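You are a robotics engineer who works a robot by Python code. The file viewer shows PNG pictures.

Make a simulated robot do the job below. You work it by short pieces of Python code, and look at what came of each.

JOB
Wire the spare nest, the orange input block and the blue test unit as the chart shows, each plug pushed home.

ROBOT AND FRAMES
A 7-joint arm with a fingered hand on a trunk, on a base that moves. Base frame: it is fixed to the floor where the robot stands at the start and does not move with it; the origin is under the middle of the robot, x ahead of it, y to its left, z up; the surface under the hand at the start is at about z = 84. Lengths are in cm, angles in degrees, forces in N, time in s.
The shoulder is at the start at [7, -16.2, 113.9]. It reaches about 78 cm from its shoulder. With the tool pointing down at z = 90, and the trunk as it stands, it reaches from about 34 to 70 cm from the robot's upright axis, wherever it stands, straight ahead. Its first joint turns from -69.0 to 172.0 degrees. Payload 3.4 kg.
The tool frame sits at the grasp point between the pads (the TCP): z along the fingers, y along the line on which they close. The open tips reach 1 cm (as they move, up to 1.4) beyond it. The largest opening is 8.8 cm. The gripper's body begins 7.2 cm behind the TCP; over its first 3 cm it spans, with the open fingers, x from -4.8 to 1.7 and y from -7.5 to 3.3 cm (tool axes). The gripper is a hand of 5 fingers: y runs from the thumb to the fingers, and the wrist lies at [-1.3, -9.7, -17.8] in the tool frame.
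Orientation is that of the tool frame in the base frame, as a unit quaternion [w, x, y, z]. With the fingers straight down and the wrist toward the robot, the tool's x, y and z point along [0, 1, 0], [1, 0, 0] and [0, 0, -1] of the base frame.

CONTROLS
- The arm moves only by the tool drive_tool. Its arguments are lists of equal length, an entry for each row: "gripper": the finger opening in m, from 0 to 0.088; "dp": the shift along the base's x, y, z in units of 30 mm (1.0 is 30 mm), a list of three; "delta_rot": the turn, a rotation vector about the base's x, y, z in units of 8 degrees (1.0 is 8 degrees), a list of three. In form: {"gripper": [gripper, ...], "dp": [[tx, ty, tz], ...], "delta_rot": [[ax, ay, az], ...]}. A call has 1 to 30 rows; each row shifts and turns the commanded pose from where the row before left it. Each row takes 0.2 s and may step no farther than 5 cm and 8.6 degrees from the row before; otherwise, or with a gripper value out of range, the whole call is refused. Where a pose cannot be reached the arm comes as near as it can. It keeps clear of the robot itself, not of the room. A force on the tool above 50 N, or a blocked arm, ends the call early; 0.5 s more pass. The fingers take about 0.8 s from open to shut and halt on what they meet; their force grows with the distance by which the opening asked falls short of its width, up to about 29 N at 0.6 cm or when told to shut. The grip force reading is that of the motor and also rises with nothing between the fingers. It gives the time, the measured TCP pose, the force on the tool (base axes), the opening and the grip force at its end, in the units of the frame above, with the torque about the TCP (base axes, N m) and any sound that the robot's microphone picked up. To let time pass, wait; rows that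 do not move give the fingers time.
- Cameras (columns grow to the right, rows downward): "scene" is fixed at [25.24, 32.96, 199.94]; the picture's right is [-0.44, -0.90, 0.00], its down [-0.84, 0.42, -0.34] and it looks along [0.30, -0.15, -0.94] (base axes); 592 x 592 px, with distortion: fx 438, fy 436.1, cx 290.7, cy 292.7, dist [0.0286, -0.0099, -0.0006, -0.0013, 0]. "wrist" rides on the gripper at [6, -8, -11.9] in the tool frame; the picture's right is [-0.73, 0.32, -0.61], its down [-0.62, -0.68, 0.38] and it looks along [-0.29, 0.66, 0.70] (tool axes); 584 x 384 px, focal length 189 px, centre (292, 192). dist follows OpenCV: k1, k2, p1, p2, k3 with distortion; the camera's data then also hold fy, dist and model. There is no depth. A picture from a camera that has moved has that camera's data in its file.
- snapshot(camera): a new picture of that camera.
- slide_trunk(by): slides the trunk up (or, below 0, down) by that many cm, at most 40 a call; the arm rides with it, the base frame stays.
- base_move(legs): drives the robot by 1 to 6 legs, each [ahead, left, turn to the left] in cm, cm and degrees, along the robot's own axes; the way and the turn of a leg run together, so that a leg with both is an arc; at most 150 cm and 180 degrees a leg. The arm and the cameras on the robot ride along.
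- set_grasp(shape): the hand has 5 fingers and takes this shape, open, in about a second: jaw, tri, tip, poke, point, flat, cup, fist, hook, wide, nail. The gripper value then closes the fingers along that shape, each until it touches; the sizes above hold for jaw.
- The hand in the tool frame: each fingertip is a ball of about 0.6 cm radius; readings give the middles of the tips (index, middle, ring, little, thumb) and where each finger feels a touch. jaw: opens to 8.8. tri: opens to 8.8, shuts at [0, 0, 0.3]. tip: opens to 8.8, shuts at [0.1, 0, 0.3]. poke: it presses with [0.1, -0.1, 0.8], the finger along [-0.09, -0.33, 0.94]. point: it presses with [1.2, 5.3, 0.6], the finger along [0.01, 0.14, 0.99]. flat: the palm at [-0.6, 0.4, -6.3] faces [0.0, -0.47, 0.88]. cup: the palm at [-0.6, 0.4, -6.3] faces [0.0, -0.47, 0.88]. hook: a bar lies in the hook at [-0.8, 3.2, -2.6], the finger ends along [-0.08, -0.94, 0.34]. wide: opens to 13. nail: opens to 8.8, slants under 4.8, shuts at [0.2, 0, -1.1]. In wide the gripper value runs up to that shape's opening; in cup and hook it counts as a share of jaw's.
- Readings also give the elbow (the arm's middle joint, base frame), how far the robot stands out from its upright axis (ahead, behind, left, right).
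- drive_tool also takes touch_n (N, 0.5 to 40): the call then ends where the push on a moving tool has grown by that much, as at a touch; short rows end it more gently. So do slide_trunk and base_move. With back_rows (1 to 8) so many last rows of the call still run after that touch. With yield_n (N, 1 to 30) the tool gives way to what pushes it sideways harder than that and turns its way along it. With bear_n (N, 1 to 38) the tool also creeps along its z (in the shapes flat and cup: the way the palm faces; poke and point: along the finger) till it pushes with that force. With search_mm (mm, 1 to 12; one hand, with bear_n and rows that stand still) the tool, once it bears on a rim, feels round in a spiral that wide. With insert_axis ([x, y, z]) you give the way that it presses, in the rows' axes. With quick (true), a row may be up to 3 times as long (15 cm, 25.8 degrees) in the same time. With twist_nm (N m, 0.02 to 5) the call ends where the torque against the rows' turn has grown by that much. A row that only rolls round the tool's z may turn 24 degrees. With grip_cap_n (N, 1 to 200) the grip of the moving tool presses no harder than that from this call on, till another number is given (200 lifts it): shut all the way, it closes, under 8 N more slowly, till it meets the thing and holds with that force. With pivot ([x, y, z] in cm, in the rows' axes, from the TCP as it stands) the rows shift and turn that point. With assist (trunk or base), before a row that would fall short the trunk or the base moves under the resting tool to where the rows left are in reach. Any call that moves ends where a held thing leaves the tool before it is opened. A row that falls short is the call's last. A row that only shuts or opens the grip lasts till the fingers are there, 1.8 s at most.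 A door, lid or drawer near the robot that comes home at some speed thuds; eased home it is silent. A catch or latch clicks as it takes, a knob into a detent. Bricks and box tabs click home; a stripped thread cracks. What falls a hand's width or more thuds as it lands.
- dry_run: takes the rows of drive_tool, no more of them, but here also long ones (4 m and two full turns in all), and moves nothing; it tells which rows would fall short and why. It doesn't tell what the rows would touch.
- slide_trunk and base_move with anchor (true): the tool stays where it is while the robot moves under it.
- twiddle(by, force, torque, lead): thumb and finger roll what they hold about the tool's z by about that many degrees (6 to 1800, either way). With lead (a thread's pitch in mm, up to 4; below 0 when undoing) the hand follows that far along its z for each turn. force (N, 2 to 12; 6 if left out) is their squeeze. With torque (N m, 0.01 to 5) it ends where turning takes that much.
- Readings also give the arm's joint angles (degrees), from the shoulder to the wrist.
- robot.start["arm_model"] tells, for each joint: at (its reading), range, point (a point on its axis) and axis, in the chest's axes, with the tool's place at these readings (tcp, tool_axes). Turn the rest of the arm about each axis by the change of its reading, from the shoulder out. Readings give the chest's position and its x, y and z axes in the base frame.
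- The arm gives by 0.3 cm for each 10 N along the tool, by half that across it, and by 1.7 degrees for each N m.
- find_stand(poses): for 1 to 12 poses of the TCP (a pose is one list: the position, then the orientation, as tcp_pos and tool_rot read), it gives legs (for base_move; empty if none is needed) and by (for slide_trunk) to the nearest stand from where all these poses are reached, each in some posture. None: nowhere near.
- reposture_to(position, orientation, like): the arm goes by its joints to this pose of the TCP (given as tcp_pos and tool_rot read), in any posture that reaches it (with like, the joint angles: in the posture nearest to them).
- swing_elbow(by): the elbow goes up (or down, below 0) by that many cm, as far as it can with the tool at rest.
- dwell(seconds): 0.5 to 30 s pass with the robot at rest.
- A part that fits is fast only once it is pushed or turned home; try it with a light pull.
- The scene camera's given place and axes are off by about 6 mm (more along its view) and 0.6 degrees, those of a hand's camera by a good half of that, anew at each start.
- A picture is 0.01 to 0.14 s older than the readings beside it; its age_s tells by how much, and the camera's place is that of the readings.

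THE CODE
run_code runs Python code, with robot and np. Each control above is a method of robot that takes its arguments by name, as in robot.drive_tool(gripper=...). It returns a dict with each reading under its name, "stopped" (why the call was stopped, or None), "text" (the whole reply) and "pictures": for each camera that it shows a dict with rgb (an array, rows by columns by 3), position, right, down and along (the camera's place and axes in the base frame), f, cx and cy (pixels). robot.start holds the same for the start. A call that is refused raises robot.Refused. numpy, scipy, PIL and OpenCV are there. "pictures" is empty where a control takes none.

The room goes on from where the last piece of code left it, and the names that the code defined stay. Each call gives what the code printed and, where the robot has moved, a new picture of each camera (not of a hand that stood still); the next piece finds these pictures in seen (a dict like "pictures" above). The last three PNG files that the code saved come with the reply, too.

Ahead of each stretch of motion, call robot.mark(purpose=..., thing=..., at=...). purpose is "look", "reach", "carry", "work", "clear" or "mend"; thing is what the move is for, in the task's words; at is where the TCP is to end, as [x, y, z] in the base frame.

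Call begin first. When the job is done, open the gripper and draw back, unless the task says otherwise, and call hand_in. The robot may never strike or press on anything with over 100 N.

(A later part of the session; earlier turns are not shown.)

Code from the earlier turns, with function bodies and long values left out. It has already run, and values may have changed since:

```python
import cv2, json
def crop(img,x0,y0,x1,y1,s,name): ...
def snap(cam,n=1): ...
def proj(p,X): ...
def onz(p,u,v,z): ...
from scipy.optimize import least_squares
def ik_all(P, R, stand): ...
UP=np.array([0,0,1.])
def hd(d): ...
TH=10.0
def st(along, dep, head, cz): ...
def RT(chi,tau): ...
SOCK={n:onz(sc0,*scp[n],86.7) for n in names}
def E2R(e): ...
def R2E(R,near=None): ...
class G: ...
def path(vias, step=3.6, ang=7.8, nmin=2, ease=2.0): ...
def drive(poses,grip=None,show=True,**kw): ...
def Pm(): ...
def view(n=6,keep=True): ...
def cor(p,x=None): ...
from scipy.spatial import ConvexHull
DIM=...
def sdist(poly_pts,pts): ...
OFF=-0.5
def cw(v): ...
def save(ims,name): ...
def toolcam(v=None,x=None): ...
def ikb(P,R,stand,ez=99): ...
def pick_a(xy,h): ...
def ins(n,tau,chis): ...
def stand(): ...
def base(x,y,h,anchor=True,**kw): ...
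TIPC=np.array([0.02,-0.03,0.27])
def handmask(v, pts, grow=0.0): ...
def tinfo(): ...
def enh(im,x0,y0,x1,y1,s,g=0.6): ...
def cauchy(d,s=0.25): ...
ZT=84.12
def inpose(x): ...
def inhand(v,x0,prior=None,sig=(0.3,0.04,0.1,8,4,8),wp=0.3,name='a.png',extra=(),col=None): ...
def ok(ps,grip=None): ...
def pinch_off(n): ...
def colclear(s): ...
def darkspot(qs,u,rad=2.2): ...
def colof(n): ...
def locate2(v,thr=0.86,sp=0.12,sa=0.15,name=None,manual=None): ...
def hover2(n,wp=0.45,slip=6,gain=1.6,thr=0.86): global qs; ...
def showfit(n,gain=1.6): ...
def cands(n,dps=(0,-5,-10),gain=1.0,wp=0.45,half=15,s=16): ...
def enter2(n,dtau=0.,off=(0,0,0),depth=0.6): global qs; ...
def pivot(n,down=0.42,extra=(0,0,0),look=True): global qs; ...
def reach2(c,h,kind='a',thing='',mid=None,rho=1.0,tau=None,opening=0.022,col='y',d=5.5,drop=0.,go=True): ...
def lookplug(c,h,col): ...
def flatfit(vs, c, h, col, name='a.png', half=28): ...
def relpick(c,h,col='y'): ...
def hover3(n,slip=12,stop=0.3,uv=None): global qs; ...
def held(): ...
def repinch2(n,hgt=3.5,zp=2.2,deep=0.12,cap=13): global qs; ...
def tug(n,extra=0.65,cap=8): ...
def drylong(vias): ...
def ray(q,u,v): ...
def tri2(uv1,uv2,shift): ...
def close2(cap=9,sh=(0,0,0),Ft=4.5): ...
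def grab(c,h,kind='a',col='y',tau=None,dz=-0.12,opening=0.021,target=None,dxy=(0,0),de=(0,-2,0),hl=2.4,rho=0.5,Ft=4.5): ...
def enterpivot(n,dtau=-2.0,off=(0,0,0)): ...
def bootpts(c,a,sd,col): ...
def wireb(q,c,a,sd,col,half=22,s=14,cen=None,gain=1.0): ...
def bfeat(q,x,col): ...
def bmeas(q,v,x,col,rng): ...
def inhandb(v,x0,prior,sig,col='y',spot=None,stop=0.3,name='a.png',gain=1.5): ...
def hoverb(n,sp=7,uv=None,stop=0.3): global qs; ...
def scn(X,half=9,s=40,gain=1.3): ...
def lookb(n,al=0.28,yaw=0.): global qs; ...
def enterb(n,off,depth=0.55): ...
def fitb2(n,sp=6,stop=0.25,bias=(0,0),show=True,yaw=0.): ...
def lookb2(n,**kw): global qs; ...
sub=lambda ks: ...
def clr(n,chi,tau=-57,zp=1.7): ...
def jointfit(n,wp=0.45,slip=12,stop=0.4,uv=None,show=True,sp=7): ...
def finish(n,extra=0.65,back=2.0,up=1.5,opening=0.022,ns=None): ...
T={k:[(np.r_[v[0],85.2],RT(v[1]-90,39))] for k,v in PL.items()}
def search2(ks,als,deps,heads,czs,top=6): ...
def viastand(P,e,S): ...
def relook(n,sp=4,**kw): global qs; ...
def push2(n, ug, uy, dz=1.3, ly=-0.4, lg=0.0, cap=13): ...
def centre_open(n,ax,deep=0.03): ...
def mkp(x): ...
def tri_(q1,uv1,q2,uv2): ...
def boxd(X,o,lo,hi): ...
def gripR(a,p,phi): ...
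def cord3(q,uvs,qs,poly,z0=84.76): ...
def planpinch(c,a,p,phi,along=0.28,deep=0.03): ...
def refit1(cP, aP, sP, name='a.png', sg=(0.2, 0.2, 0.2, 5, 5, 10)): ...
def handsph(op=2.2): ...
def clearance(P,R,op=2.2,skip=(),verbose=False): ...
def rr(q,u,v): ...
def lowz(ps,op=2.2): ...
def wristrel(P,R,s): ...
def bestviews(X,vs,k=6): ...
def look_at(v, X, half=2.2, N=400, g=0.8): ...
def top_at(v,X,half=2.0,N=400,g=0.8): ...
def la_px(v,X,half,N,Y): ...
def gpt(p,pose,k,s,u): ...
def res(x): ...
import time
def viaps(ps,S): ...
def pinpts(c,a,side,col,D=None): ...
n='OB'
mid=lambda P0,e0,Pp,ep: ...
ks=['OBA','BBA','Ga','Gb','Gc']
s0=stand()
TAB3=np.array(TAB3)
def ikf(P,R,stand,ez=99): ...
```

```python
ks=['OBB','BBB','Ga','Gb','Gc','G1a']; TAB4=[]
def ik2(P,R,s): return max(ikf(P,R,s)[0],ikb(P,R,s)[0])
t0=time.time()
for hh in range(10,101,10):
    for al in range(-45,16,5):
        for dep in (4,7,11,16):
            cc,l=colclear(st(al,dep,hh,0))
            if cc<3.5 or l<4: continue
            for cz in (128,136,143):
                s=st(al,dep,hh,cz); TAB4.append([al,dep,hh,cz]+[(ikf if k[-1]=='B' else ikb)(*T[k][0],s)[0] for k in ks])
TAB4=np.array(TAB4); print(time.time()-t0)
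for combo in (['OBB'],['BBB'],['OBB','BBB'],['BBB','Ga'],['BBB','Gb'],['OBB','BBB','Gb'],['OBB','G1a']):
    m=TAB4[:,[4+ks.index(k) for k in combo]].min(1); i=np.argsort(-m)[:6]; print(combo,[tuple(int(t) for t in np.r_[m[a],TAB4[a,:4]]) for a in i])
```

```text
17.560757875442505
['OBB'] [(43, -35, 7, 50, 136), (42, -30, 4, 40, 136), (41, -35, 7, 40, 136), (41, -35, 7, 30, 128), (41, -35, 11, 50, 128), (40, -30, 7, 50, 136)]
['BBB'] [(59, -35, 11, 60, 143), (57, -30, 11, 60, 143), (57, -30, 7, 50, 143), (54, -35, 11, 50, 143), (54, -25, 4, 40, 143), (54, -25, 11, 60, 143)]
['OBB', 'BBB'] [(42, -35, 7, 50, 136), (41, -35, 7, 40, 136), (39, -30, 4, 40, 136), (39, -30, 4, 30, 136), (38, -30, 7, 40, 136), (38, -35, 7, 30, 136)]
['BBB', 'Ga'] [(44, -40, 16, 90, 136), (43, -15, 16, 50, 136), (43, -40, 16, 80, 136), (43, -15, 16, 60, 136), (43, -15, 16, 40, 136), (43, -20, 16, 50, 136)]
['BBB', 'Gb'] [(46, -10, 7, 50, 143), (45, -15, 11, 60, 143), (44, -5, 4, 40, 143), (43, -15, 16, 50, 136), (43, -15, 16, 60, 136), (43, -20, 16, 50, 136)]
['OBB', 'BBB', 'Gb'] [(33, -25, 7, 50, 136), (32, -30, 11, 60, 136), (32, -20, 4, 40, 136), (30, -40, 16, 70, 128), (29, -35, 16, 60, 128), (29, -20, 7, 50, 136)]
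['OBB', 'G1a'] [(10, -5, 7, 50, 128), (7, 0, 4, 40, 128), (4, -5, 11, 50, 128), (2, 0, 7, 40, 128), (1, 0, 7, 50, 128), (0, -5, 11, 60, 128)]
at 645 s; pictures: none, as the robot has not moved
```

```python
def chain(vias_list,**kw):
    # paths one after another, each from the end of the one before
    keep=(G.P,G.R,G.e); out=[]
    for v in vias_list:
        ps=path(v,**kw); out.append(ps); G.P,G.R,G.e=np.array(v[-1][0],float),E2R(v[-1][1]),np.array(v[-1][1],float)
    G.P,G.R,G.e=keep; return out
def mf(ps,s=None,every=2): s=s or stand(); return np.array([ikf(P,R,s)[0] for P,R in ps[::every]]).round()
for S_ in ((-18,5.5,45),(-20,6.5,50),(-22,6.5,48),(-25,7,50),(-20,5,42)):
    S=st(*S_,136.3); print(S_,np.round(S[:2],1),np.round(colclear(S),1),{k:int((ikf if k[-1]=='B' else ikb)(*T[k][0],S)[0]) for k in ['OBB','BBB','Ga','Gb','Gc']},{k:int(ikf(*T[k][0],S)[0]) for k in ['Ga','Gb','Gc']})
    M=viastand((48.5,-21,98),(178,-20,0),S); H=viastand(SOCK['OB']+[0,0,4],(190,-58,0),S); I_=viastand(SOCK['OB']+[0,0,1],(190,-58,0),S)
    p1,p2=chain([[(G.P+[-0.3,0,3],G.e+[0,-2,0]),M],[H,I_]]); print('   M',M,mf(p1),mf(p2)); ok(p1+p2,0)
```

```text
(-18, 5.5, 45) [ 21.2 -18.7] [ 3.8 20.2] {'OBB': 29, 'BBB': 33, 'Ga': 41, 'Gb': 40, 'Gc': -90} {'Ga': 19, 'Gb': 28, 'Gc': -90}
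   M (array([32.21, 21.64, 98.06]), array([188.2, -20. ,   0. ])) [27. 29. 21. 14. 13. 14.] [15. 21. 31. 31. 29.]
20 rows: every row is in reach
(-20, 6.5, 50) [ 20.6 -20.8] [ 3.5 18.5] {'OBB': 30, 'BBB': 34, 'Ga': 41, 'Gb': 42, 'Gc': -90} {'Ga': 18, 'Gb': 28, 'Gc': -90}
   M (array([32.77, 21.45, 98.06]), array([183.2, -20. ,   0. ])) [27. 29. 21. 15. 13. 14.] [15. 21. 31. 32. 29.]
20 rows: every row is in reach
(-22, 6.5, 48) [ 20.9 -22.8] [ 4.  16.6] {'OBB': 32, 'BBB': 34, 'Ga': 38, 'Gb': 36, 'Gc': -90} {'Ga': 16, 'Gb': 30, 'Gc': -90}
   M (array([32.08, 24.33, 98.06]), array([185.2, -20. ,   0. ])) [27. 29. 21. 15. 13. 14.] [15. 20. 30. 34. 32.]
20 rows: every row is in reach
(-25, 7, 50) [ 20.9 -25.8] [ 4.  13.8] {'OBB': 35, 'BBB': 35, 'Ga': 36, 'Gb': 33, 'Gc': -8} {'Ga': 14, 'Gb': 33, 'Gc': -50}
   M (array([31.94, 26.4 , 98.06]), array([183.2, -20. ,   0. ])) [27. 29. 22. 15. 14. 14.] [15. 20. 30. 37. 34.]
20 rows: every row is in reach
(-20, 5, 42) [ 22.  -20.6] [ 4.  18.1] {'OBB': 32, 'BBB': 34, 'Ga': 37, 'Gb': 34, 'Gc': -90} {'Ga': 17, 'Gb': 30, 'Gc': -90}
   M (array([30.79, 24.71, 98.06]), array([191.2, -20. ,   0. ])) [27. 30. 20. 14. 12. 13.] [14. 19. 30. 33. 32.]
20 rows: every row is in reach
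at 645 s; pictures: scene, wrist
```

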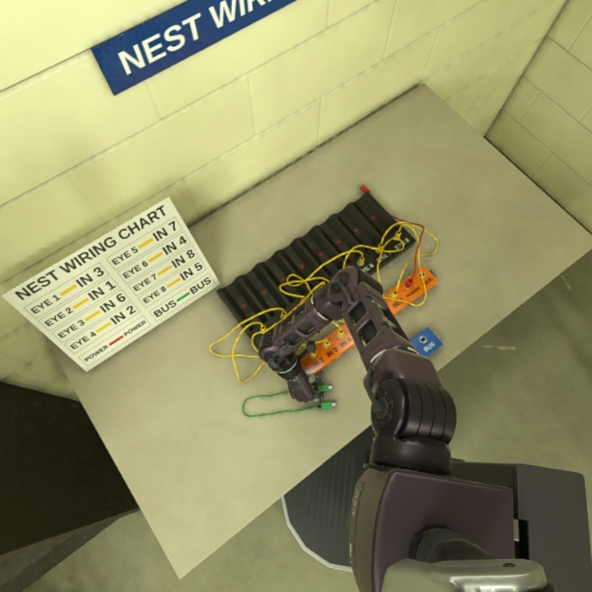

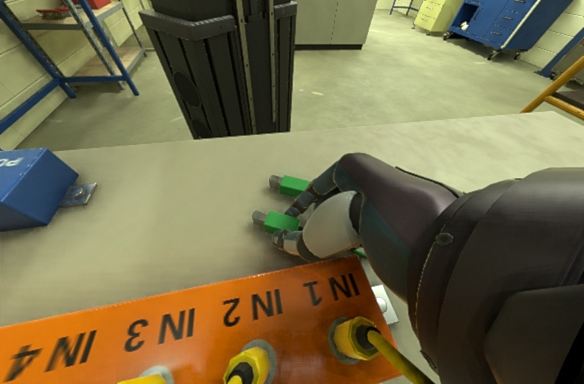

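```python
S2=st(-20,6.7,47,136.3); print(S2,colclear(S2))
M=viastand((48.3,-21,98.8),(178,-22,0),S2); print(M)
P1=G.P.copy(); first=[(P1+[0,0,0.08],G.R),(P1+[0,0,0.2],G.R)]; G.P=first[-1][0]
ps=first+path([(P1+[-0.4,0,3.2],G.e+[0,-3,-1]),M],step=2.6,ang=6.5); G.P=P1
if ok(ps,0):
    robot.mark(purpose='carry',thing=G.thing,at=(SOCK[n]+[0,0,1.5]).tolist())
    r=drive(ps,0.0,grip_cap_n=10); tinfo(); print(held())
    G.w=view(3,keep=False); pr=G.x.copy(); G.x,G.c,G.a,G.side,_=inhand(G.w,pr,sig=(0.2,0.04,0.15,5.0,4,8),wp=0.3)
```

```text
(np.float64(20.37475160815681), np.float64(-20.85959785061259), 47, 136.3) (np.float64(4.466853269354426), np.float64(18.56332572867514))
(array([32.6 , 22.94, 98.86]), array([186.2, -22. ,   0. ]))
15 rows: every row is in reach
t 648.1 P [32.63 22.97 98.91] e [186.31 -22.29  -0.16] dP [0.03 0.03 0.05] F [-0.4, 0.1, -0.1] open 1.23 4.9 q [ 13  88 -68 130 -76  36  56] elb 133 cz 136.42 | touch: [[0.12, 0.84, 0.32], -, -, -, [0.03, -0.7, 0.21]] / joints allow a turn about the tool's z of: [30.0, -70.0]
 idx [0.08 1.15 0.36] touch [0.12 0.84 0.32] rel [ 0.04 -0.31 -0.04] down -0.02; thumb [ 0.12 -1.09  0.13] touch [ 0.03 -0.7   0.21] rel [-0.09  0.39  0.08] down 0.04; []
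True
in hand [ 0.32 -0.01  0.13 26.73 -0.96  1.02] sd [1.95 1.34] cost 0.22 n 60 tip [2.72 0.01 1.71]
at 649 s; pictures: scene, wrist, a.png
```

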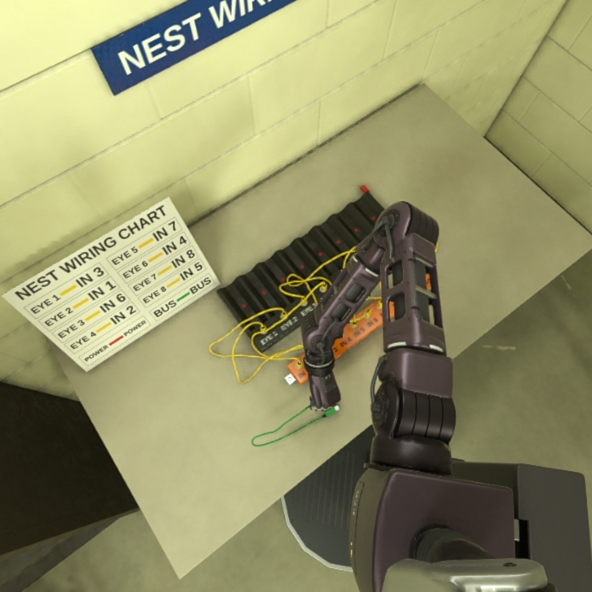

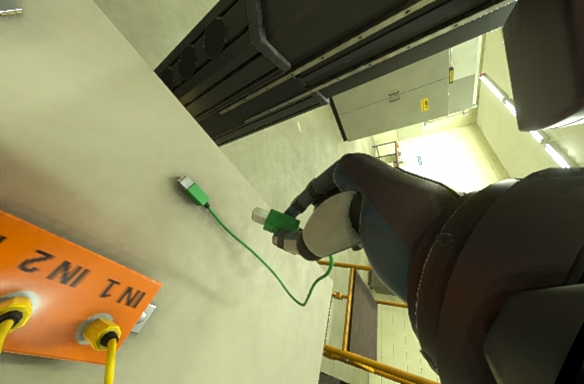

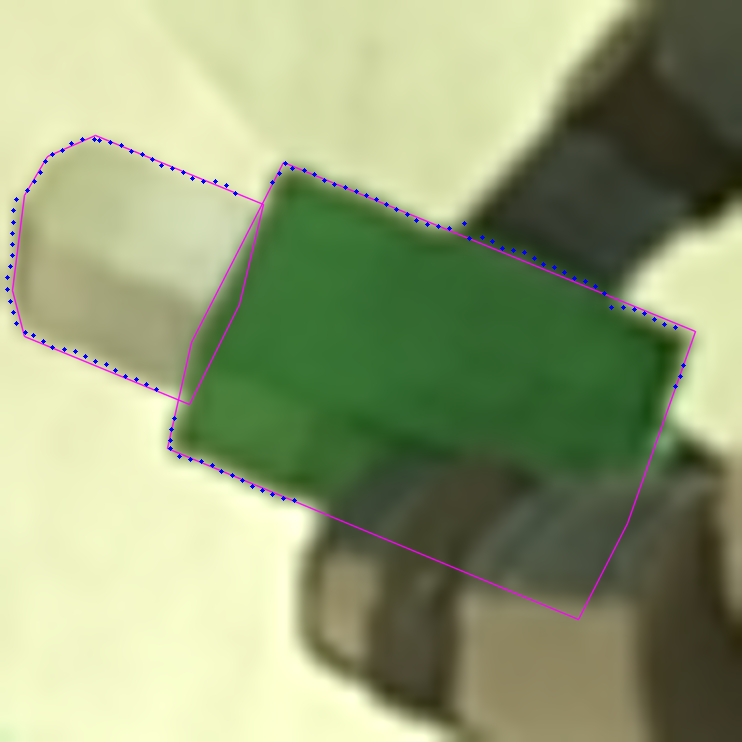

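```python
r=base(*S2[:3],anchor=False); tinfo(); print(held())
G.w=w=view(5); locate2(w); qs=cor(snap('scene',8)); pr=G.x.copy(); G.x,G.c,G.a,G.side,_=inhand(G.w,pr,sig=(0.2,0.04,0.15,8.0,4,8),wp=0.3)
crop(qs['rgb'],230,190,490,480,4,'b.png')
```

```text
t 654.2 P [ 48.56 -20.75  98.9 ] e [178.2  -21.93  -0.1 ] dP [0. 0. 0.] F [-0.6, 0.6, 0.2] open 1.53 4.2 q [ 13  88 -68 131 -76  36  56] elb 133 cz 136.39 | touch: [[0.03, 0.81, 0.28], -, -, -, [0.07, -0.7, 0.21]]
stand [ 20.4 -20.7  47.1 136.4] [20.32, -20.74, 47.0] None
 idx [0.   1.19 0.27] touch [0.03 0.81 0.28] rel [ 0.03 -0.38  0.01] down 0.02; thumb [ 0.11 -1.14  0.21] touch [ 0.07 -0.7   0.21] rel [-0.04  0.44  0.  ] down -0.02; []
True
located by ['OB'] ['I8', 'I5', 'OP', 'I7', 'I6'] dx [-0.04  0.14 -0.06 -0.09 -0.04 -0.03] true-cmd [-0.07 -0.26 -0.1 ] true-read [-0.07 -0.26 -0.1 ]
in hand [ 0.33 -0.01  0.08 22.06 -0.03  6.01] sd [2.46 1.55] cost 0.22 n 58 tip [2.81 0.06 1.44]
at 655 s; pictures: scene, wrist, a.png, b.png
```

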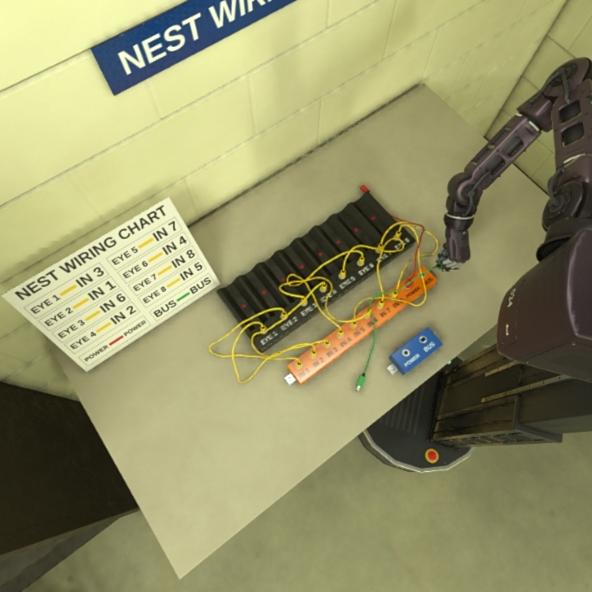

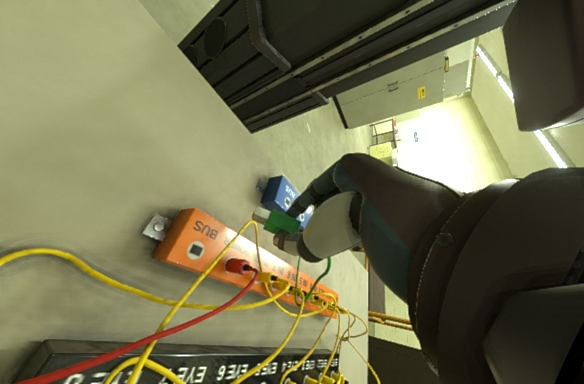

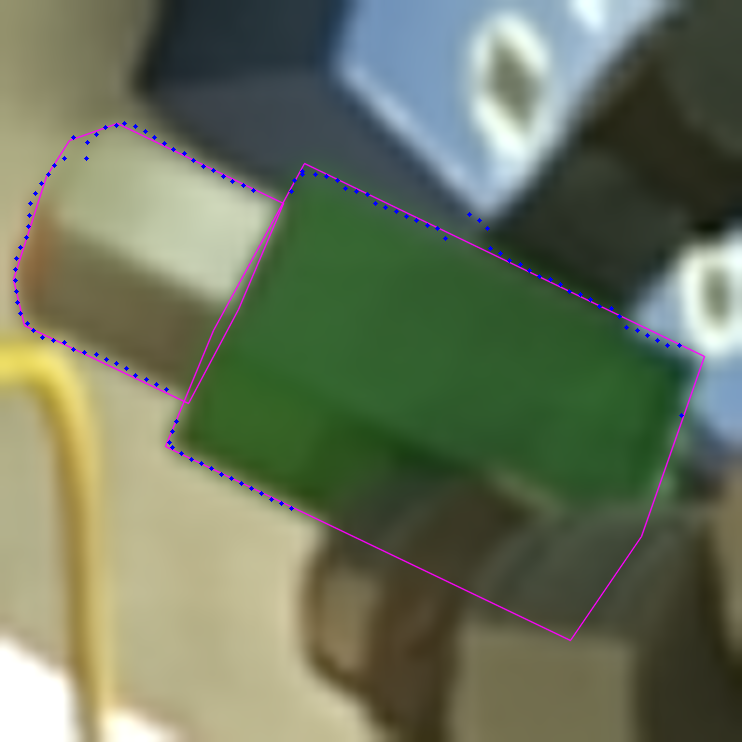

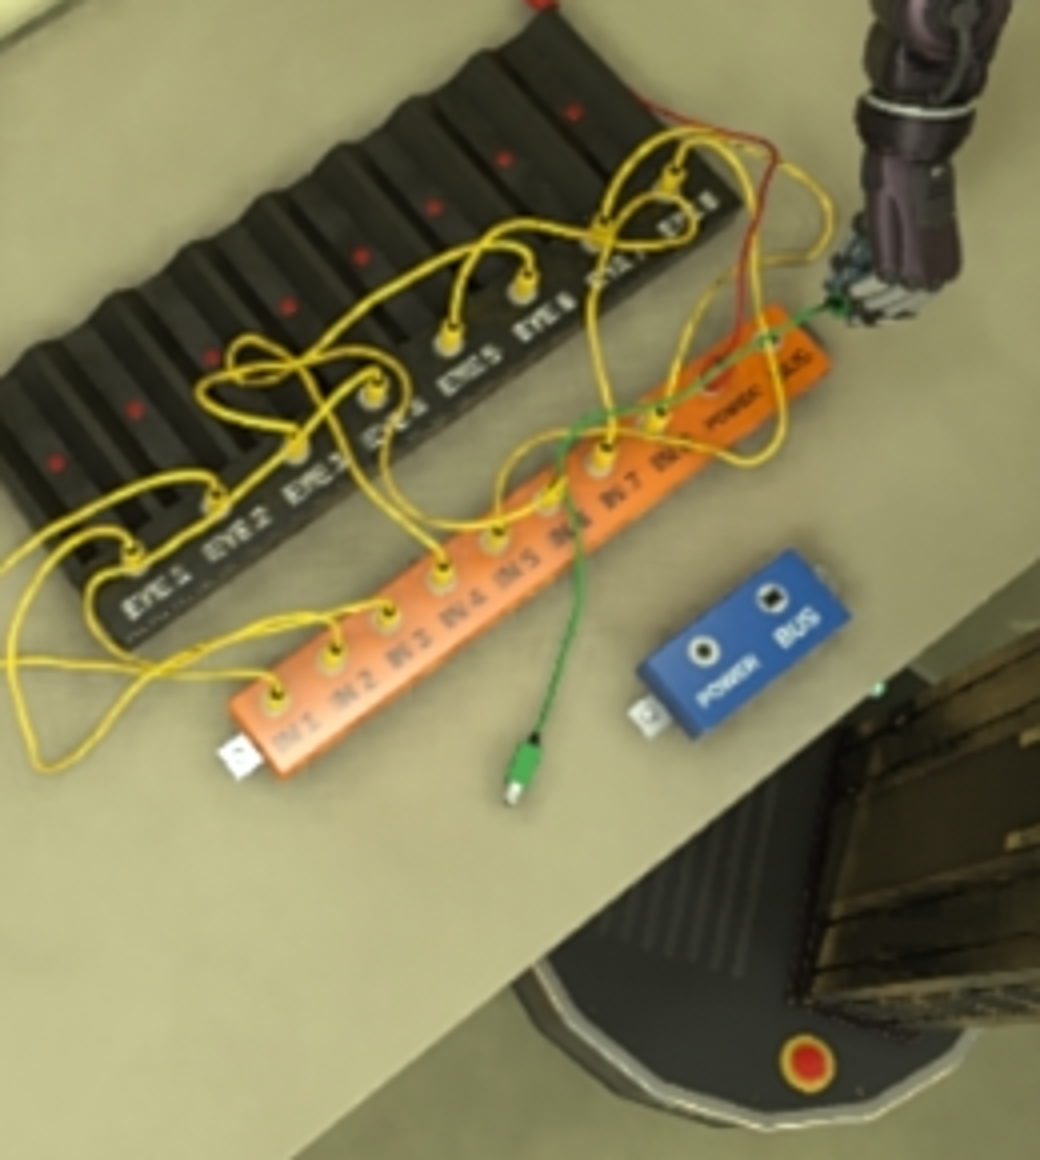

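```python
q=cw(w)
def cordx(q,uvs,qs,poly,org=(230,190),s=4):
    poly=np.array(poly,float)/s+org; t=np.r_[0,np.cumsum(np.linalg.norm(np.diff(poly,axis=0),axis=1))]; tt=np.linspace(0,t[-1],400); pl=np.c_[np.interp(tt,t,poly[:,0]),np.interp(tt,t,poly[:,1])]; out=[]
    for uv in uvs:
        d=onz(q,uv[0],uv[1],80)-q['position']; d/=np.linalg.norm(d); d*=np.sign(d@q['along']); X=q['position']+np.arange(3,50,0.05)[:,None]*d; X=X[X[:,2]>ZT]
        e=np.linalg.norm(proj(qs,X)[:,None]-pl[None],axis=2).min(1); i=e.argmin(); r_=X[i]-SOCK['OB']
        out.append(X[i]); print(uv,X[i].round(1),'px %.1f'%e[i],'rel OB: rear %.1f left %.1f up %.1f'%(r_@hd(TH),r_@hd(TH+90),r_[2]))
    return np.array(out)
L8=cordx(q,[(140,356),(165,320),(200,280),(218,259),(235,237),(250,223)],qs,[(725,140),(750,200),(756,280),(772,360),(785,420),(770,455),(735,463),(690,445)])
RC=cordx(q,[(254,280),(230,303),(180,328),(100,357)],qs,[(718,375),(738,335),(742,270),(765,200),(778,155),(740,130),(640,100)])
save([enh(q['rgb'],130,190,350,384,5,0.9)],'a.png')
for tau in (-54,-58,-62):
    R_=RT(190.1,tau); print(tau,clearance(SOCK['OB']+[0,0,1.3]-R_@TIPC,R_,1.4,verbose=True),ikf(SOCK['OB']+[0,0,1.3],R_,stand())[:2])
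```

```text
(140, 356) [ 59.1 -22.4  92.6] px 0.1 rel OB: rear 7.6 left -3.3 up 5.4
(165, 320) [ 57.1 -21.7  91.6] px 0.1 rel OB: rear 5.8 left -2.3 up 4.4
(200, 280) [ 53.7 -20.3  90.7] px 0.1 rel OB: rear 2.7 left -0.3 up 3.4
(218, 259) [ 51.3 -19.4  90.2] px 0.0 rel OB: rear 0.4 left 1.0 up 3.0
(235, 237) [ 48.  -18.5  89.4] px 0.0 rel OB: rear -2.6 left 2.5 up 2.2
(250, 223) [ 43.8 -15.8  87.2] px 0.1 rel OB: rear -6.3 left 5.9 up -0.1
(254, 280) [ 51.8 -16.7  93.5] px 0.1 rel OB: rear 1.4 left 3.6 up 6.2
(230, 303) [ 54.5 -18.5  93.7] px 0.1 rel OB: rear 3.8 left 1.3 up 6.5
(180, 328) [ 57.2 -21.4  93.4] px 0.0 rel OB: rear 5.9 left -2.0 up 6.2
(100, 357) [ 59.6 -24.3  92.2] px 0.1 rel OB: rear 7.8 left -5.2 up 5.0
-54 [(0.68, 'block', 0), (3.89, 'OP', 0), (4.71, 'table', 25)] (np.float64(33.214866359725136), array([  36.23,   69.05, -111.51,   87.66,   -7.83,   47.79,  -46.16]))
-58 [(0.68, 'block', 0), (3.78, 'table', 25), (3.89, 'OP', 0)] (np.float64(29.075914310146572), array([  33.93,   67.9 , -110.47,   84.43,   -4.29,   51.92,  -52.05]))
-62 [(0.68, 'block', 0), (2.83, 'table', 25), (3.89, 'OP', 0)] (np.float64(24.64007993169126), array([  31.76,   66.49, -109.53,   80.94,   -1.32,   56.36,  -57.26]))
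at 655 s; pictures: a.png
```

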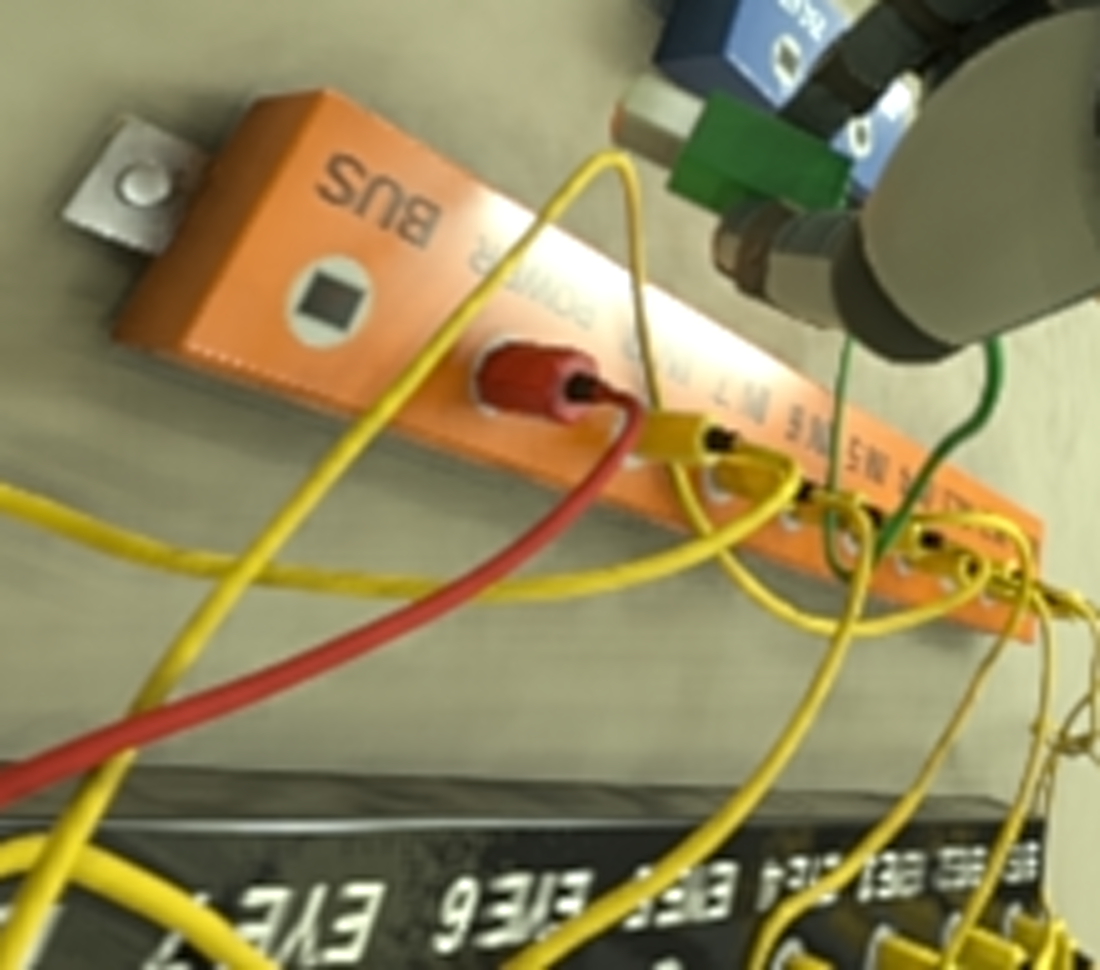

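```python
from scipy.ndimage import map_coordinates
def gmodel(D=None):
    D=D or DIM['g']; L,W,H,pw,ph,pin=[D[k] for k in('L','W','H','pw','ph','pin')]
    rg=lambda x,w_,h_:np.array([(x,sx*w_,sy*h_) for sx,sy in((1,1),(-1,1),(-1,-1),(1,-1))])
    B=np.vstack([rg(L/2,W/2,H/2),rg(-L/2,W/2,H/2)]); Tn=np.vstack([rg(L/2,pw/2,ph/2),rg(L/2+pin-0.2,pw/2,ph/2),rg(L/2+pin,pw/2-0.24,ph/2-0.02)])
    E=[(B[i],B[(i+1)%4],'bf') for i in range(4)]+[(B[4+i],B[4+(i+1)%4],'br') for i in range(4)]+[(B[i],B[i+4],'bl') for i in range(4)]
    E+=[(Tn[i],Tn[i+4],'tl') for i in range(4)]+[(Tn[4+i],Tn[8+i],'tc') for i in range(4)]+[(Tn[8+i],Tn[8+(i+1)%4],'tt') for i in range(4)]+[(Tn[4+i],Tn[4+(i+1)%4],'ts') for i in (1,3)]
    return B,Tn,E
def hidden(C,X,eq):
    # is the segment from X to the camera C cut by the convex hull eq (shrunk a little)?
    d=C-X; num=-(X@eq[:,:3].T+eq[:,3]+0.004); den=d@eq[:,:3].T; t=num/np.where(np.abs(den)<1e-9,1e-9,den)
    t0=np.where(den<0,t,0).max(1); t1=np.where(den>0,t,1).min(1); return t0<t1
def gframe(c,a,side):
    side=side-(side@a)*a; side/=np.linalg.norm(side); return np.c_[a,side,np.cross(a,side)]
def gmeas(q,c,a,side,rng,mask=None,D=None,zmin=None):
    B,Tn,E=gmodel(D); F=gframe(c,a,side); C=F.T@(np.array(q['position'])-c); eqs=[ConvexHull(B).equations,ConvexHull(Tn).equations]; im=np.asarray(q['rgb'],float); S=[]
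    for j,(p1,p2,k) in enumerate(E):
        u1,u2=proj(q,c+F@p1),proj(q,c+F@p2); Lp=np.linalg.norm(u2-u1)
        if Lp<2.2: continue
        s=np.arange(1.0,Lp-0.99,0.7)/Lp; X=p1+s[:,None]*(p2-p1); vis=~hidden(C,X,eqs[0])&~hidden(C,X,eqs[1])
        U=proj(q,c+X@F.T)+OFF; t=(u2-u1)/Lp; nn=np.array([-t[1],t[0]])
        for x_,u_,v_ in zip(X,U,vis):
            if v_: S.append((j,x_,u_,nn))
    U=np.array([s[2] for s in S]); J=np.array([s[0] for s in S]); N=np.array([s[3] for s in S]); X=np.array([s[1] for s in S]); keep=np.ones(len(S),bool)
    if mask is not None: keep&=~mask(U)
    if zmin is not None: keep&=zmin(c+X@F.T)
    hull=proj(q,c+np.vstack([B,Tn])@F.T)+OFF; sil=(np.minimum(sdist(hull[:8],U),sdist(hull[8:],U))>-0.15)
    dd=np.linalg.norm(U[:,None]-U[None],axis=2); near=((dd<1.6)&(J[:,None]!=J[None])&(np.abs(N@N.T)>0.8))
    keep&=~(near.any(1)&~sil)
    tt=np.arange(-rng-1,rng+1.01,0.125); out=[]
    for i in np.nonzero(keep)[0]:
        P=U[i]+tt[:,None]*N[i]; v=np.stack([map_coordinates(im[...,k],[P[:,1],P[:,0]],order=3,mode='nearest',prefilter=False) if False else cv2.remap(im[...,k].astype(np.float32),P[:,:1].astype(np.float32),P[:,1:].astype(np.float32),cv2.INTER_CUBIC)[:,0] for k in range(3)],1)
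        g=np.linalg.norm(v[8:]-v[:-8],axis=1); tg=tt[4:-4]; k=(g*np.exp(-0.5*(tg/(rng*1.2))**2)).argmax(); k0,k1=max(0,k-6),min(len(g),k+7); gw=np.maximum(g[k0:k1]-0.6*g[k],0)
        if 1<k<len(g)-2 and g[k]>5: out.append((X[i],N[i],U[i]+N[i]*(gw@tg[k0:k1])/gw.sum(),min(1,g[k]/22)*(0.5 if near[i].any() else 1)*(0.6 if E[J[i]][2][0]=='t' else 1)))
    return [np.array([o[k] for o in out]) for k in range(4)]
def gdraw(q,c,a,side,M=None,half=24,s=16,cen=None,extra=(),g=0.8):
    B,Tn,E=gmodel(); F=gframe(c,a,side); C=F.T@(np.array(q['position'])-c); eqs=[ConvexHull(B).equations,ConvexHull(Tn).equations]
    cc=np.round(proj(q,c+a*0.7) if cen is None else cen).astype(int); im=cv2.getRectSubPix(np.asarray(q['rgb'],np.float32),(2*half+1,2*half+1),(float(cc[0]),float(cc[1])))
    im=cv2.resize(im,None,fx=s,fy=s,interpolation=cv2.INTER_CUBIC).clip(0,255); im=(255*(im/np.percentile(im,98)).clip(0,1)**g).astype(np.uint8).copy(); T_=lambda x:np.round((np.asarray(x)-cc+half+.5)*s-.5).astype(np.int32)
    for p1,p2,k in E:
        X=p1+np.linspace(0,1,40)[:,None]*(p2-p1); vis=~hidden(C,X,eqs[0])&~hidden(C,X,eqs[1]); U=T_(proj(q,c+X@F.T)+OFF)
        for i in range(39):
            if vis[i] and vis[i+1]: cv2.line(im,tuple(int(t) for t in U[i]),tuple(int(t) for t in U[i+1]),(255,0,255),1,cv2.LINE_AA)
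    if M is not None:
        for x,w_ in zip(T_(M[2]),M[3]): cv2.circle(im,tuple(int(t) for t in x),2,(0,0,255) if w_>0.45 else (255,0,0),-1)
    for X in extra: cv2.polylines(im,[T_(proj(q,X)+OFF)],True,(255,0,0),1,cv2.LINE_AA)
    return im
def slot(n): return np.array([SOCK[n]+sx*0.635*hd(TH+90)+sy*0.44*hd(TH) for sx,sy in((1,1),(-1,1),(-1,-1),(1,-1))])
def pinchprior(v,pitch):
    t=v['tips']; d=t[0]-t[4]; d=d/np.linalg.norm(d); ph=np.radians(pitch)
    return -np.degrees(d@[np.cos(ph),0,np.sin(ph)]),np.degrees(d@[-np.sin(ph),0,np.cos(ph)])
def ginhand(v,x0,sig=(0.15,0.04,0.08,8,3,4),name='a.png',n=None,below=False,quiet=False):
    q=toolcam(v); tips=v['tips']; G.mid=(tips[0]+tips[4])/2+[0,0.04,0]; x=np.array(x0,float); pr=x.copy(); pr[1]=0; pr[4:6]=pinchprior(v,x[3]); sig=np.array(sig)
    mask=lambda p:handmask(v,p,0.10)&~((p[:,1]<proj(q,G.mid)[1]-1)&(p[:,0]<299)&G.topfree)
    zm=(lambda X:(G.Pt+X@G.Rt.T)[:,2]>SOCK[n][2]+0.2) if below else None
    for rng in(2.5,1.8,1.2,1.0,1.0):
        M=gmeas(q,*inpose(x),rng,mask,zmin=zm); s=0.25 if rng<1.5 else 0.7
        def f(x):
            c,a,side=inpose(x); U=proj(q,c+M[0]@gframe(c,a,side).T)+OFF
            return np.r_[M[3]*cauchy(((U-M[2])*M[1]).sum(1),s)/0.3,(x-pr)/sig]
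        o=least_squares(f,x,x_scale=[1,1,1,30,30,30]); x=o.x
    c,a,side=inpose(x); sd=np.sqrt(np.diag(np.linalg.inv(o.jac.T@o.jac))); G.cost=o.cost/max(1,(M[3]**2).sum())
    if not quiet: print('green in hand',x,'sd',sd[3:],'pinch says',pr[4:].round(1),'cost %.2f n %d'%(G.cost,len(M[0])))
    im=gdraw(q,c,a,side,M,extra=[(slot(n)-G.Pt)@G.Rt] if n else ())
    if name: save([im],name)
    return x,c,a,side,im
ims=[]
for dp in (0,5,-5):
    x0=G.x.copy(); x0[3]+=dp; x0[4]+=0.6*dp; o=ginhand(G.w,x0,name=None); ims.append(o[4])
save(ims[:2],'a.png')
```

```text
green in hand [ 0.35 -0.01  0.09 20.06 -0.97  2.28] sd [0.85 0.54 0.48] pinch says [1.9 2.4] cost 0.19 n 191
green in hand [ 0.34 -0.01  0.08 20.31 -0.87  2.22] sd [0.84 0.54 0.48] pinch says [1.7 2.5] cost 0.19 n 188
green in hand [ 0.35 -0.01  0.09 19.97 -1.01  2.26] sd [0.81 0.52 0.48] pinch says [2.1 2.2] cost 0.19 n 194
at 655 s; pictures: a.png
```

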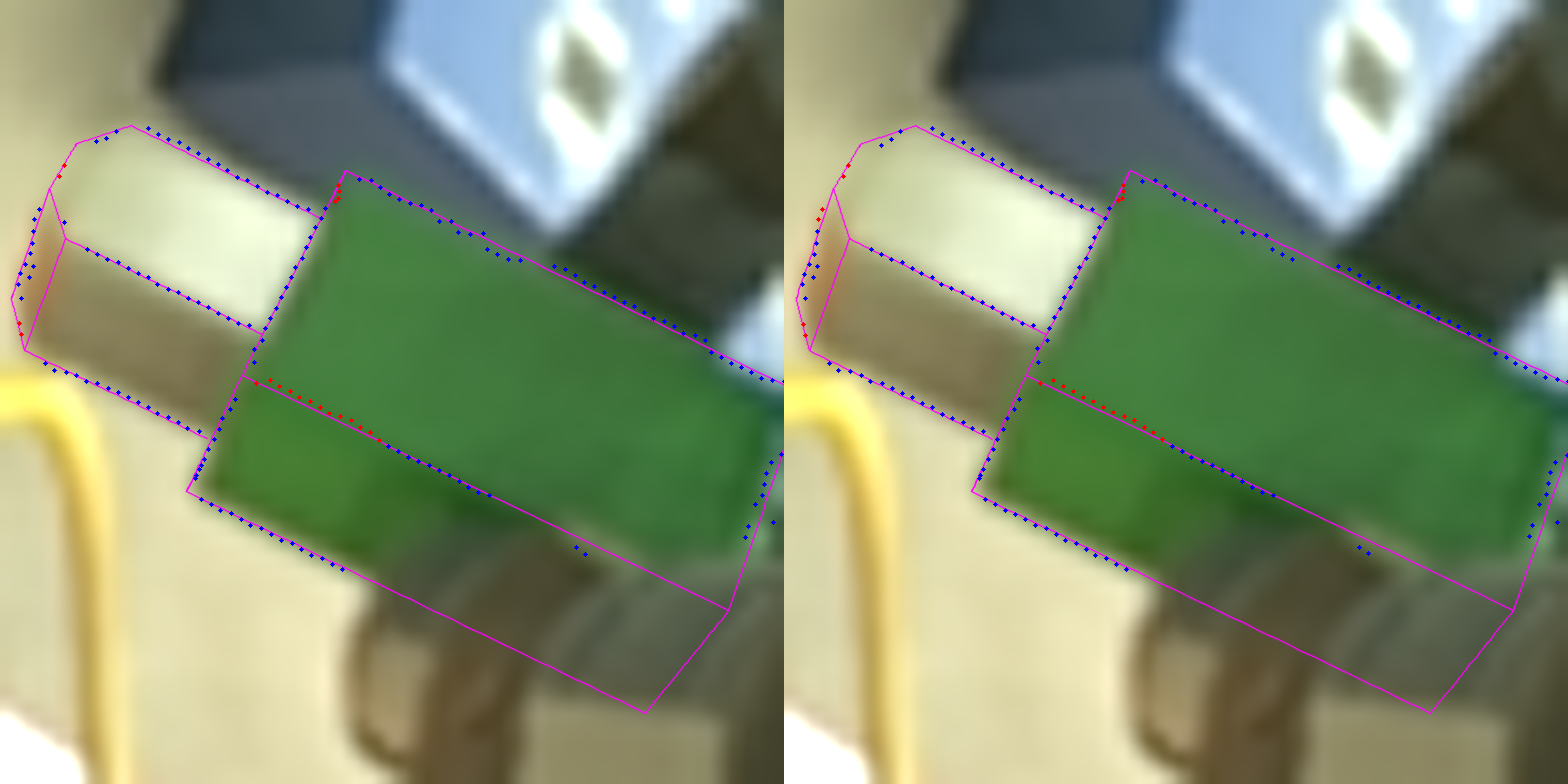

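```python
G.x,G.c,G.a,G.side,_=ginhand(G.w,G.x,name=None); G.x0=G.x.copy()
LEFT=hd(TH+90); REAR=hd(TH)
def gR(tilt,chi=TH+180):
    aw=-UP*np.cos(np.radians(tilt))+hd(chi+90)*np.sin(np.radians(tilt))
    return gframe(None,aw,hd(chi))@gframe(None,G.a,G.side).T
def gtip(): return G.c+G.a*(DIM['g']['L']/2+DIM['g']['pin'])
def gstate(n):
    d=G.Pt+G.Rt@gtip()-SOCK[n]; a=G.Rt@G.a; s=G.Rt@G.side
    print('tip: right %.2f front %.2f up %.2f | tilt(top left) %.1f, top to rear %.1f, turn %.1f'%(-d@LEFT,-d@REAR,d[2],np.degrees(np.arcsin(-a@LEFT)),np.degrees(np.arcsin(-a@REAR)),np.degrees(np.arctan2(-s@LEFT,-s@REAR)))); return d
Rh=gR(10); eh=R2E(Rh,190); Ph=SOCK[n]-0.45*LEFT+[0,0,1.0]-Rh@gtip()-(G.Pt-G.P); print(Ph,eh)
e0=G.e.copy(); ps=path([(Ph-1.7*LEFT-0.8*REAR+[0,0,2.8],e0+(eh-e0)*0.8),(Ph-0.7*LEFT-0.25*REAR+[0,0,0.6],e0+(eh-e0)*0.98),(Ph,eh)],step=2.0,ang=6)
print(mf(ps))
def glook(n,below=False,name='a.png'):
    global qs
    G.w=w=view(6,keep=False); locate2(w); G.bias=G.Pt-Pm(); qs=cor(snap('scene',8)); best=None
    for dp in (0,6,-6):
        x0=G.x.copy(); x0[3]+=dp; x0[4]+=0.3*dp; o=ginhand(w,x0,name=None,n=n,below=below,quiet=True)
        if best is None or G.cost<best[0]: best=(G.cost,o)
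    G.x,G.c,G.a,G.side,im=ginhand(w,best[1][0],name=None,n=n,below=below)
    c_=G.Pt+G.Rt@G.c; im2=gdraw(qs,c_,G.Rt@G.a,G.Rt@G.side,half=11,s=34,extra=[slot(n)])
    save([im,im2],name); return gstate(n)
if ok(ps,0):
    robot.mark(purpose='carry',thing=G.thing,at=Ph.tolist()); r=drive(ps,0.0); tinfo(); print(held()); glook(n)
```

```text
green in hand [ 0.35 -0.01  0.09 20.06 -0.97  2.28] sd [0.85 0.54 0.48] pinch says [1.9 2.4] cost 0.19 n 191
[ 51.17 -20.38  91.47] [192.07 -59.94  -1.35]
[15. 16. 30. 35. 27.]
10 rows: every row is in reach
t 657.5 P [ 51.15 -20.55  91.33] e [192.12 -59.95  -1.36] dP [-0.02 -0.17 -0.14] F [-0.2, 0.7, -0.2] open 1.19 4.1 q [  6  72 -70  90 -25  57 -36] elb 125 cz 136.46 | touch: [[0.12, 0.8, 0.31], -, -, -, [0.11, -0.64, 0.25]] / joints allow a turn about the tool's z of: [50.0, -60.0]
 idx [0.1  1.27 0.25] touch [0.12 0.8  0.31] rel [ 0.02 -0.47  0.06] down 0.06; thumb [ 0.11 -1.14  0.21] touch [ 0.11 -0.64  0.25] rel [0.   0.5  0.04] down 0.01; []
True
located by [] ['I8', 'I5', 'OP', 'I4', 'I7', 'I6'] dx [-0.02  0.05  0.01  0.04  0.02 -0.01] true-cmd [-0.14 -0.27 -0.18] true-read [-0.12 -0.1  -0.04]
green in hand [ 0.33 -0.03  0.23 17.42 -1.6   1.24] sd [0.69 0.42 0.76] pinch says [-0.1  1. ] cost 0.19 n 183
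tip: right 0.49 front 0.06 up 0.89 | tilt(top left) 12.8, top to rear -0.6, turn 1.2
at 659 s; pictures: scene, wrist, a.png
```

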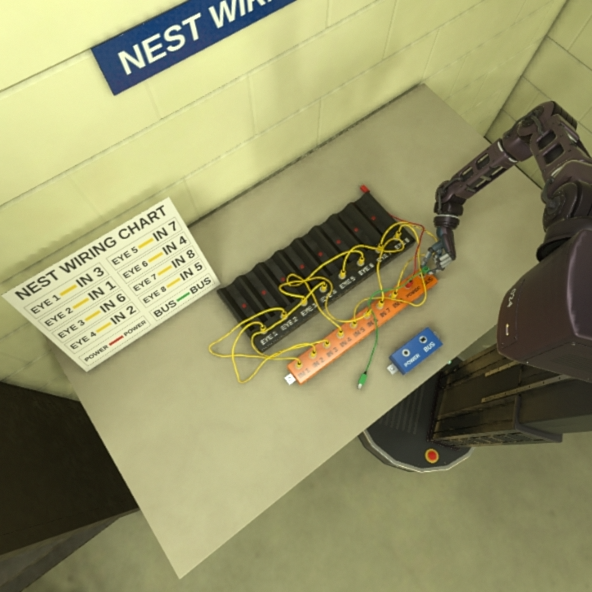

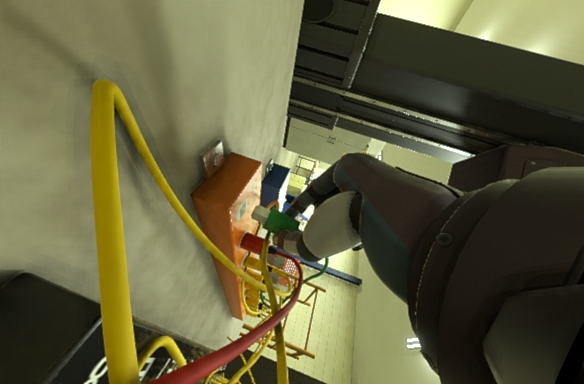

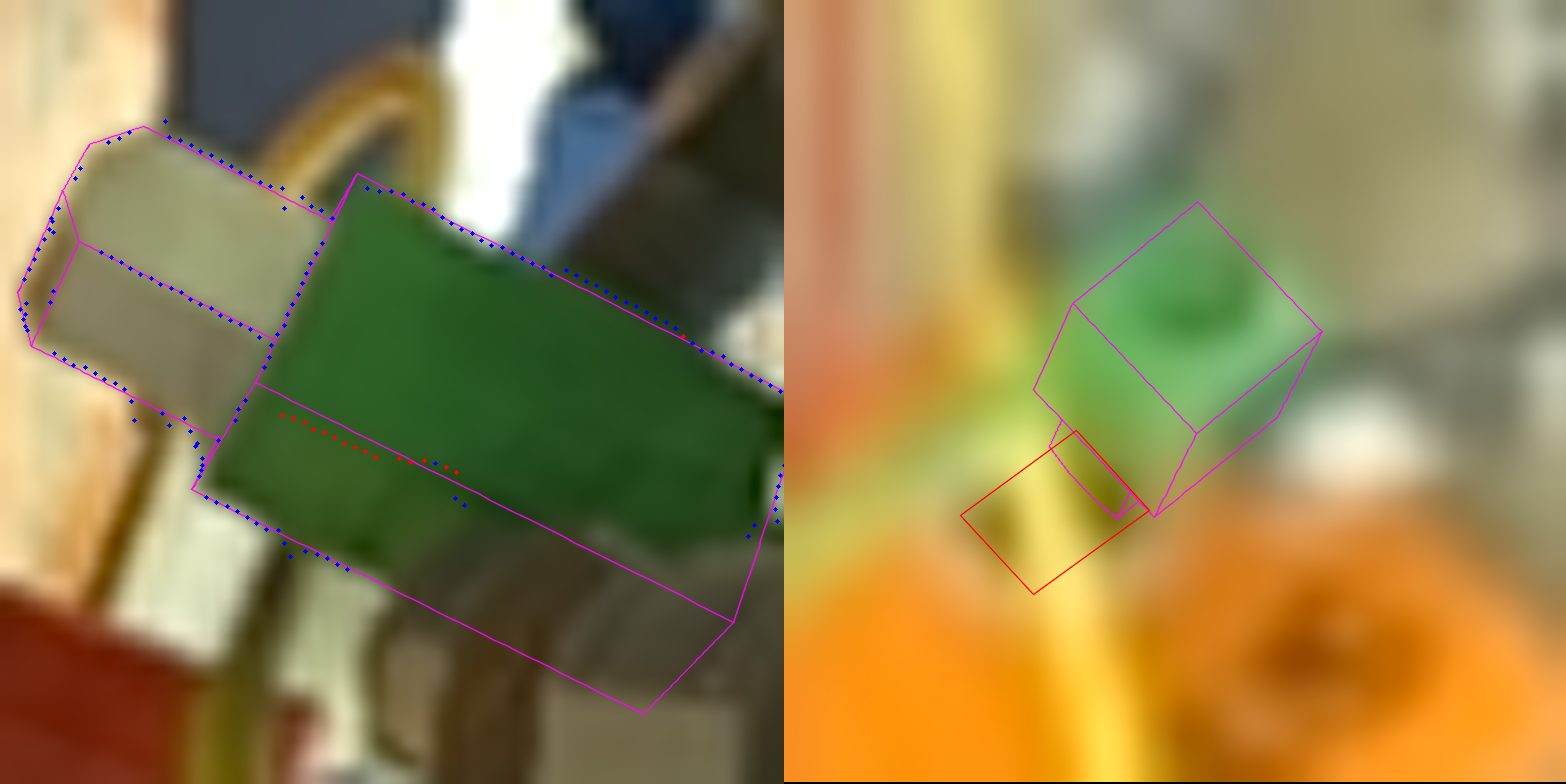

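```python
def genter(n,dtau=-2.5,pts=((0.33,0.45),(0.33,0.1),(0.28,-0.03),(0.1,-0.07),(-0.1,-0.11),(-0.12,-0.22),(-0.08,-0.33),(-0.02,-0.44)),front=0.0,dchi=0.):
    e1=G.e+[dchi,dtau,0]; R1=E2R(e1); Rn=R1@G.R.T@G.Rt; off=G.Pt-G.P
    ps=[(SOCK[n]-x*LEFT-front*REAR+[0,0,z]-Rn@gtip()-off,R1) for x,z in pts]; ps+=ps[-1:]
    robot.mark(purpose='work',thing=G.thing,at=(SOCK[n]+[0,0,1.5]).tolist())
    r=drive(ps,0.0,touch_n=2.0); tinfo(); return r
r=genter(n,dchi=-1.0); glook(n,below=True); pinch_off(n)
```

```text
t 661.8 P [ 51.11 -20.16  90.25] e [190.96 -62.76  -1.3 ] dP [0. 0. 0.] F [0.4, -0.2, 0.5] open 1.31 5.8 q [  5  69 -69  85 -23  60 -40] elb 123 cz 136.45 | touch: [[0.09, 0.88, 0.29], -, -, -, [0.06, -0.58, 0.21]] / joints allow a turn about the tool's z of: [40.0, -60.0] / stopped in row 9: the force on the tool changed by as much as was asked; the commanded pose now lies on the row's line, as far along as the tool got
STOPPED: stopped in row 9: the force on the tool changed by as much as was asked; the commanded pose now lies on the row's line, as far along as the tool got
 idx [0.02 1.22 0.29] touch [0.09 0.88 0.29] rel [ 0.07 -0.34  0.  ] down 0.07; thumb [ 0.06 -1.1   0.21] touch [ 0.06 -0.58  0.21] rel [0.   0.52 0.  ] down -0.01; []
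located by [] ['I8', 'OP', 'I4', 'I7', 'I6'] dx [ 0.02 -0.04  0.01 -0.   -0.    0.  ] true-cmd [ 0.02 -0.13 -0.22] true-read [ 0.02 -0.13 -0.22]
green in hand [ 0.35  0.    0.14 16.59 -0.58 -0.23] sd [0.92 0.59 0.81] pinch says [0.4 2.2] cost 0.19 n 150
tip: right 0.07 front -0.02 up -0.32 | tilt(top left) 10.8, top to rear 0.6, turn 1.3
pinch-socket: g 0.35 y -0.06 z 2.67 force g -0.3 y -0.4 z 0.5
at 662 s; pictures: scene, wrist, a.png
```

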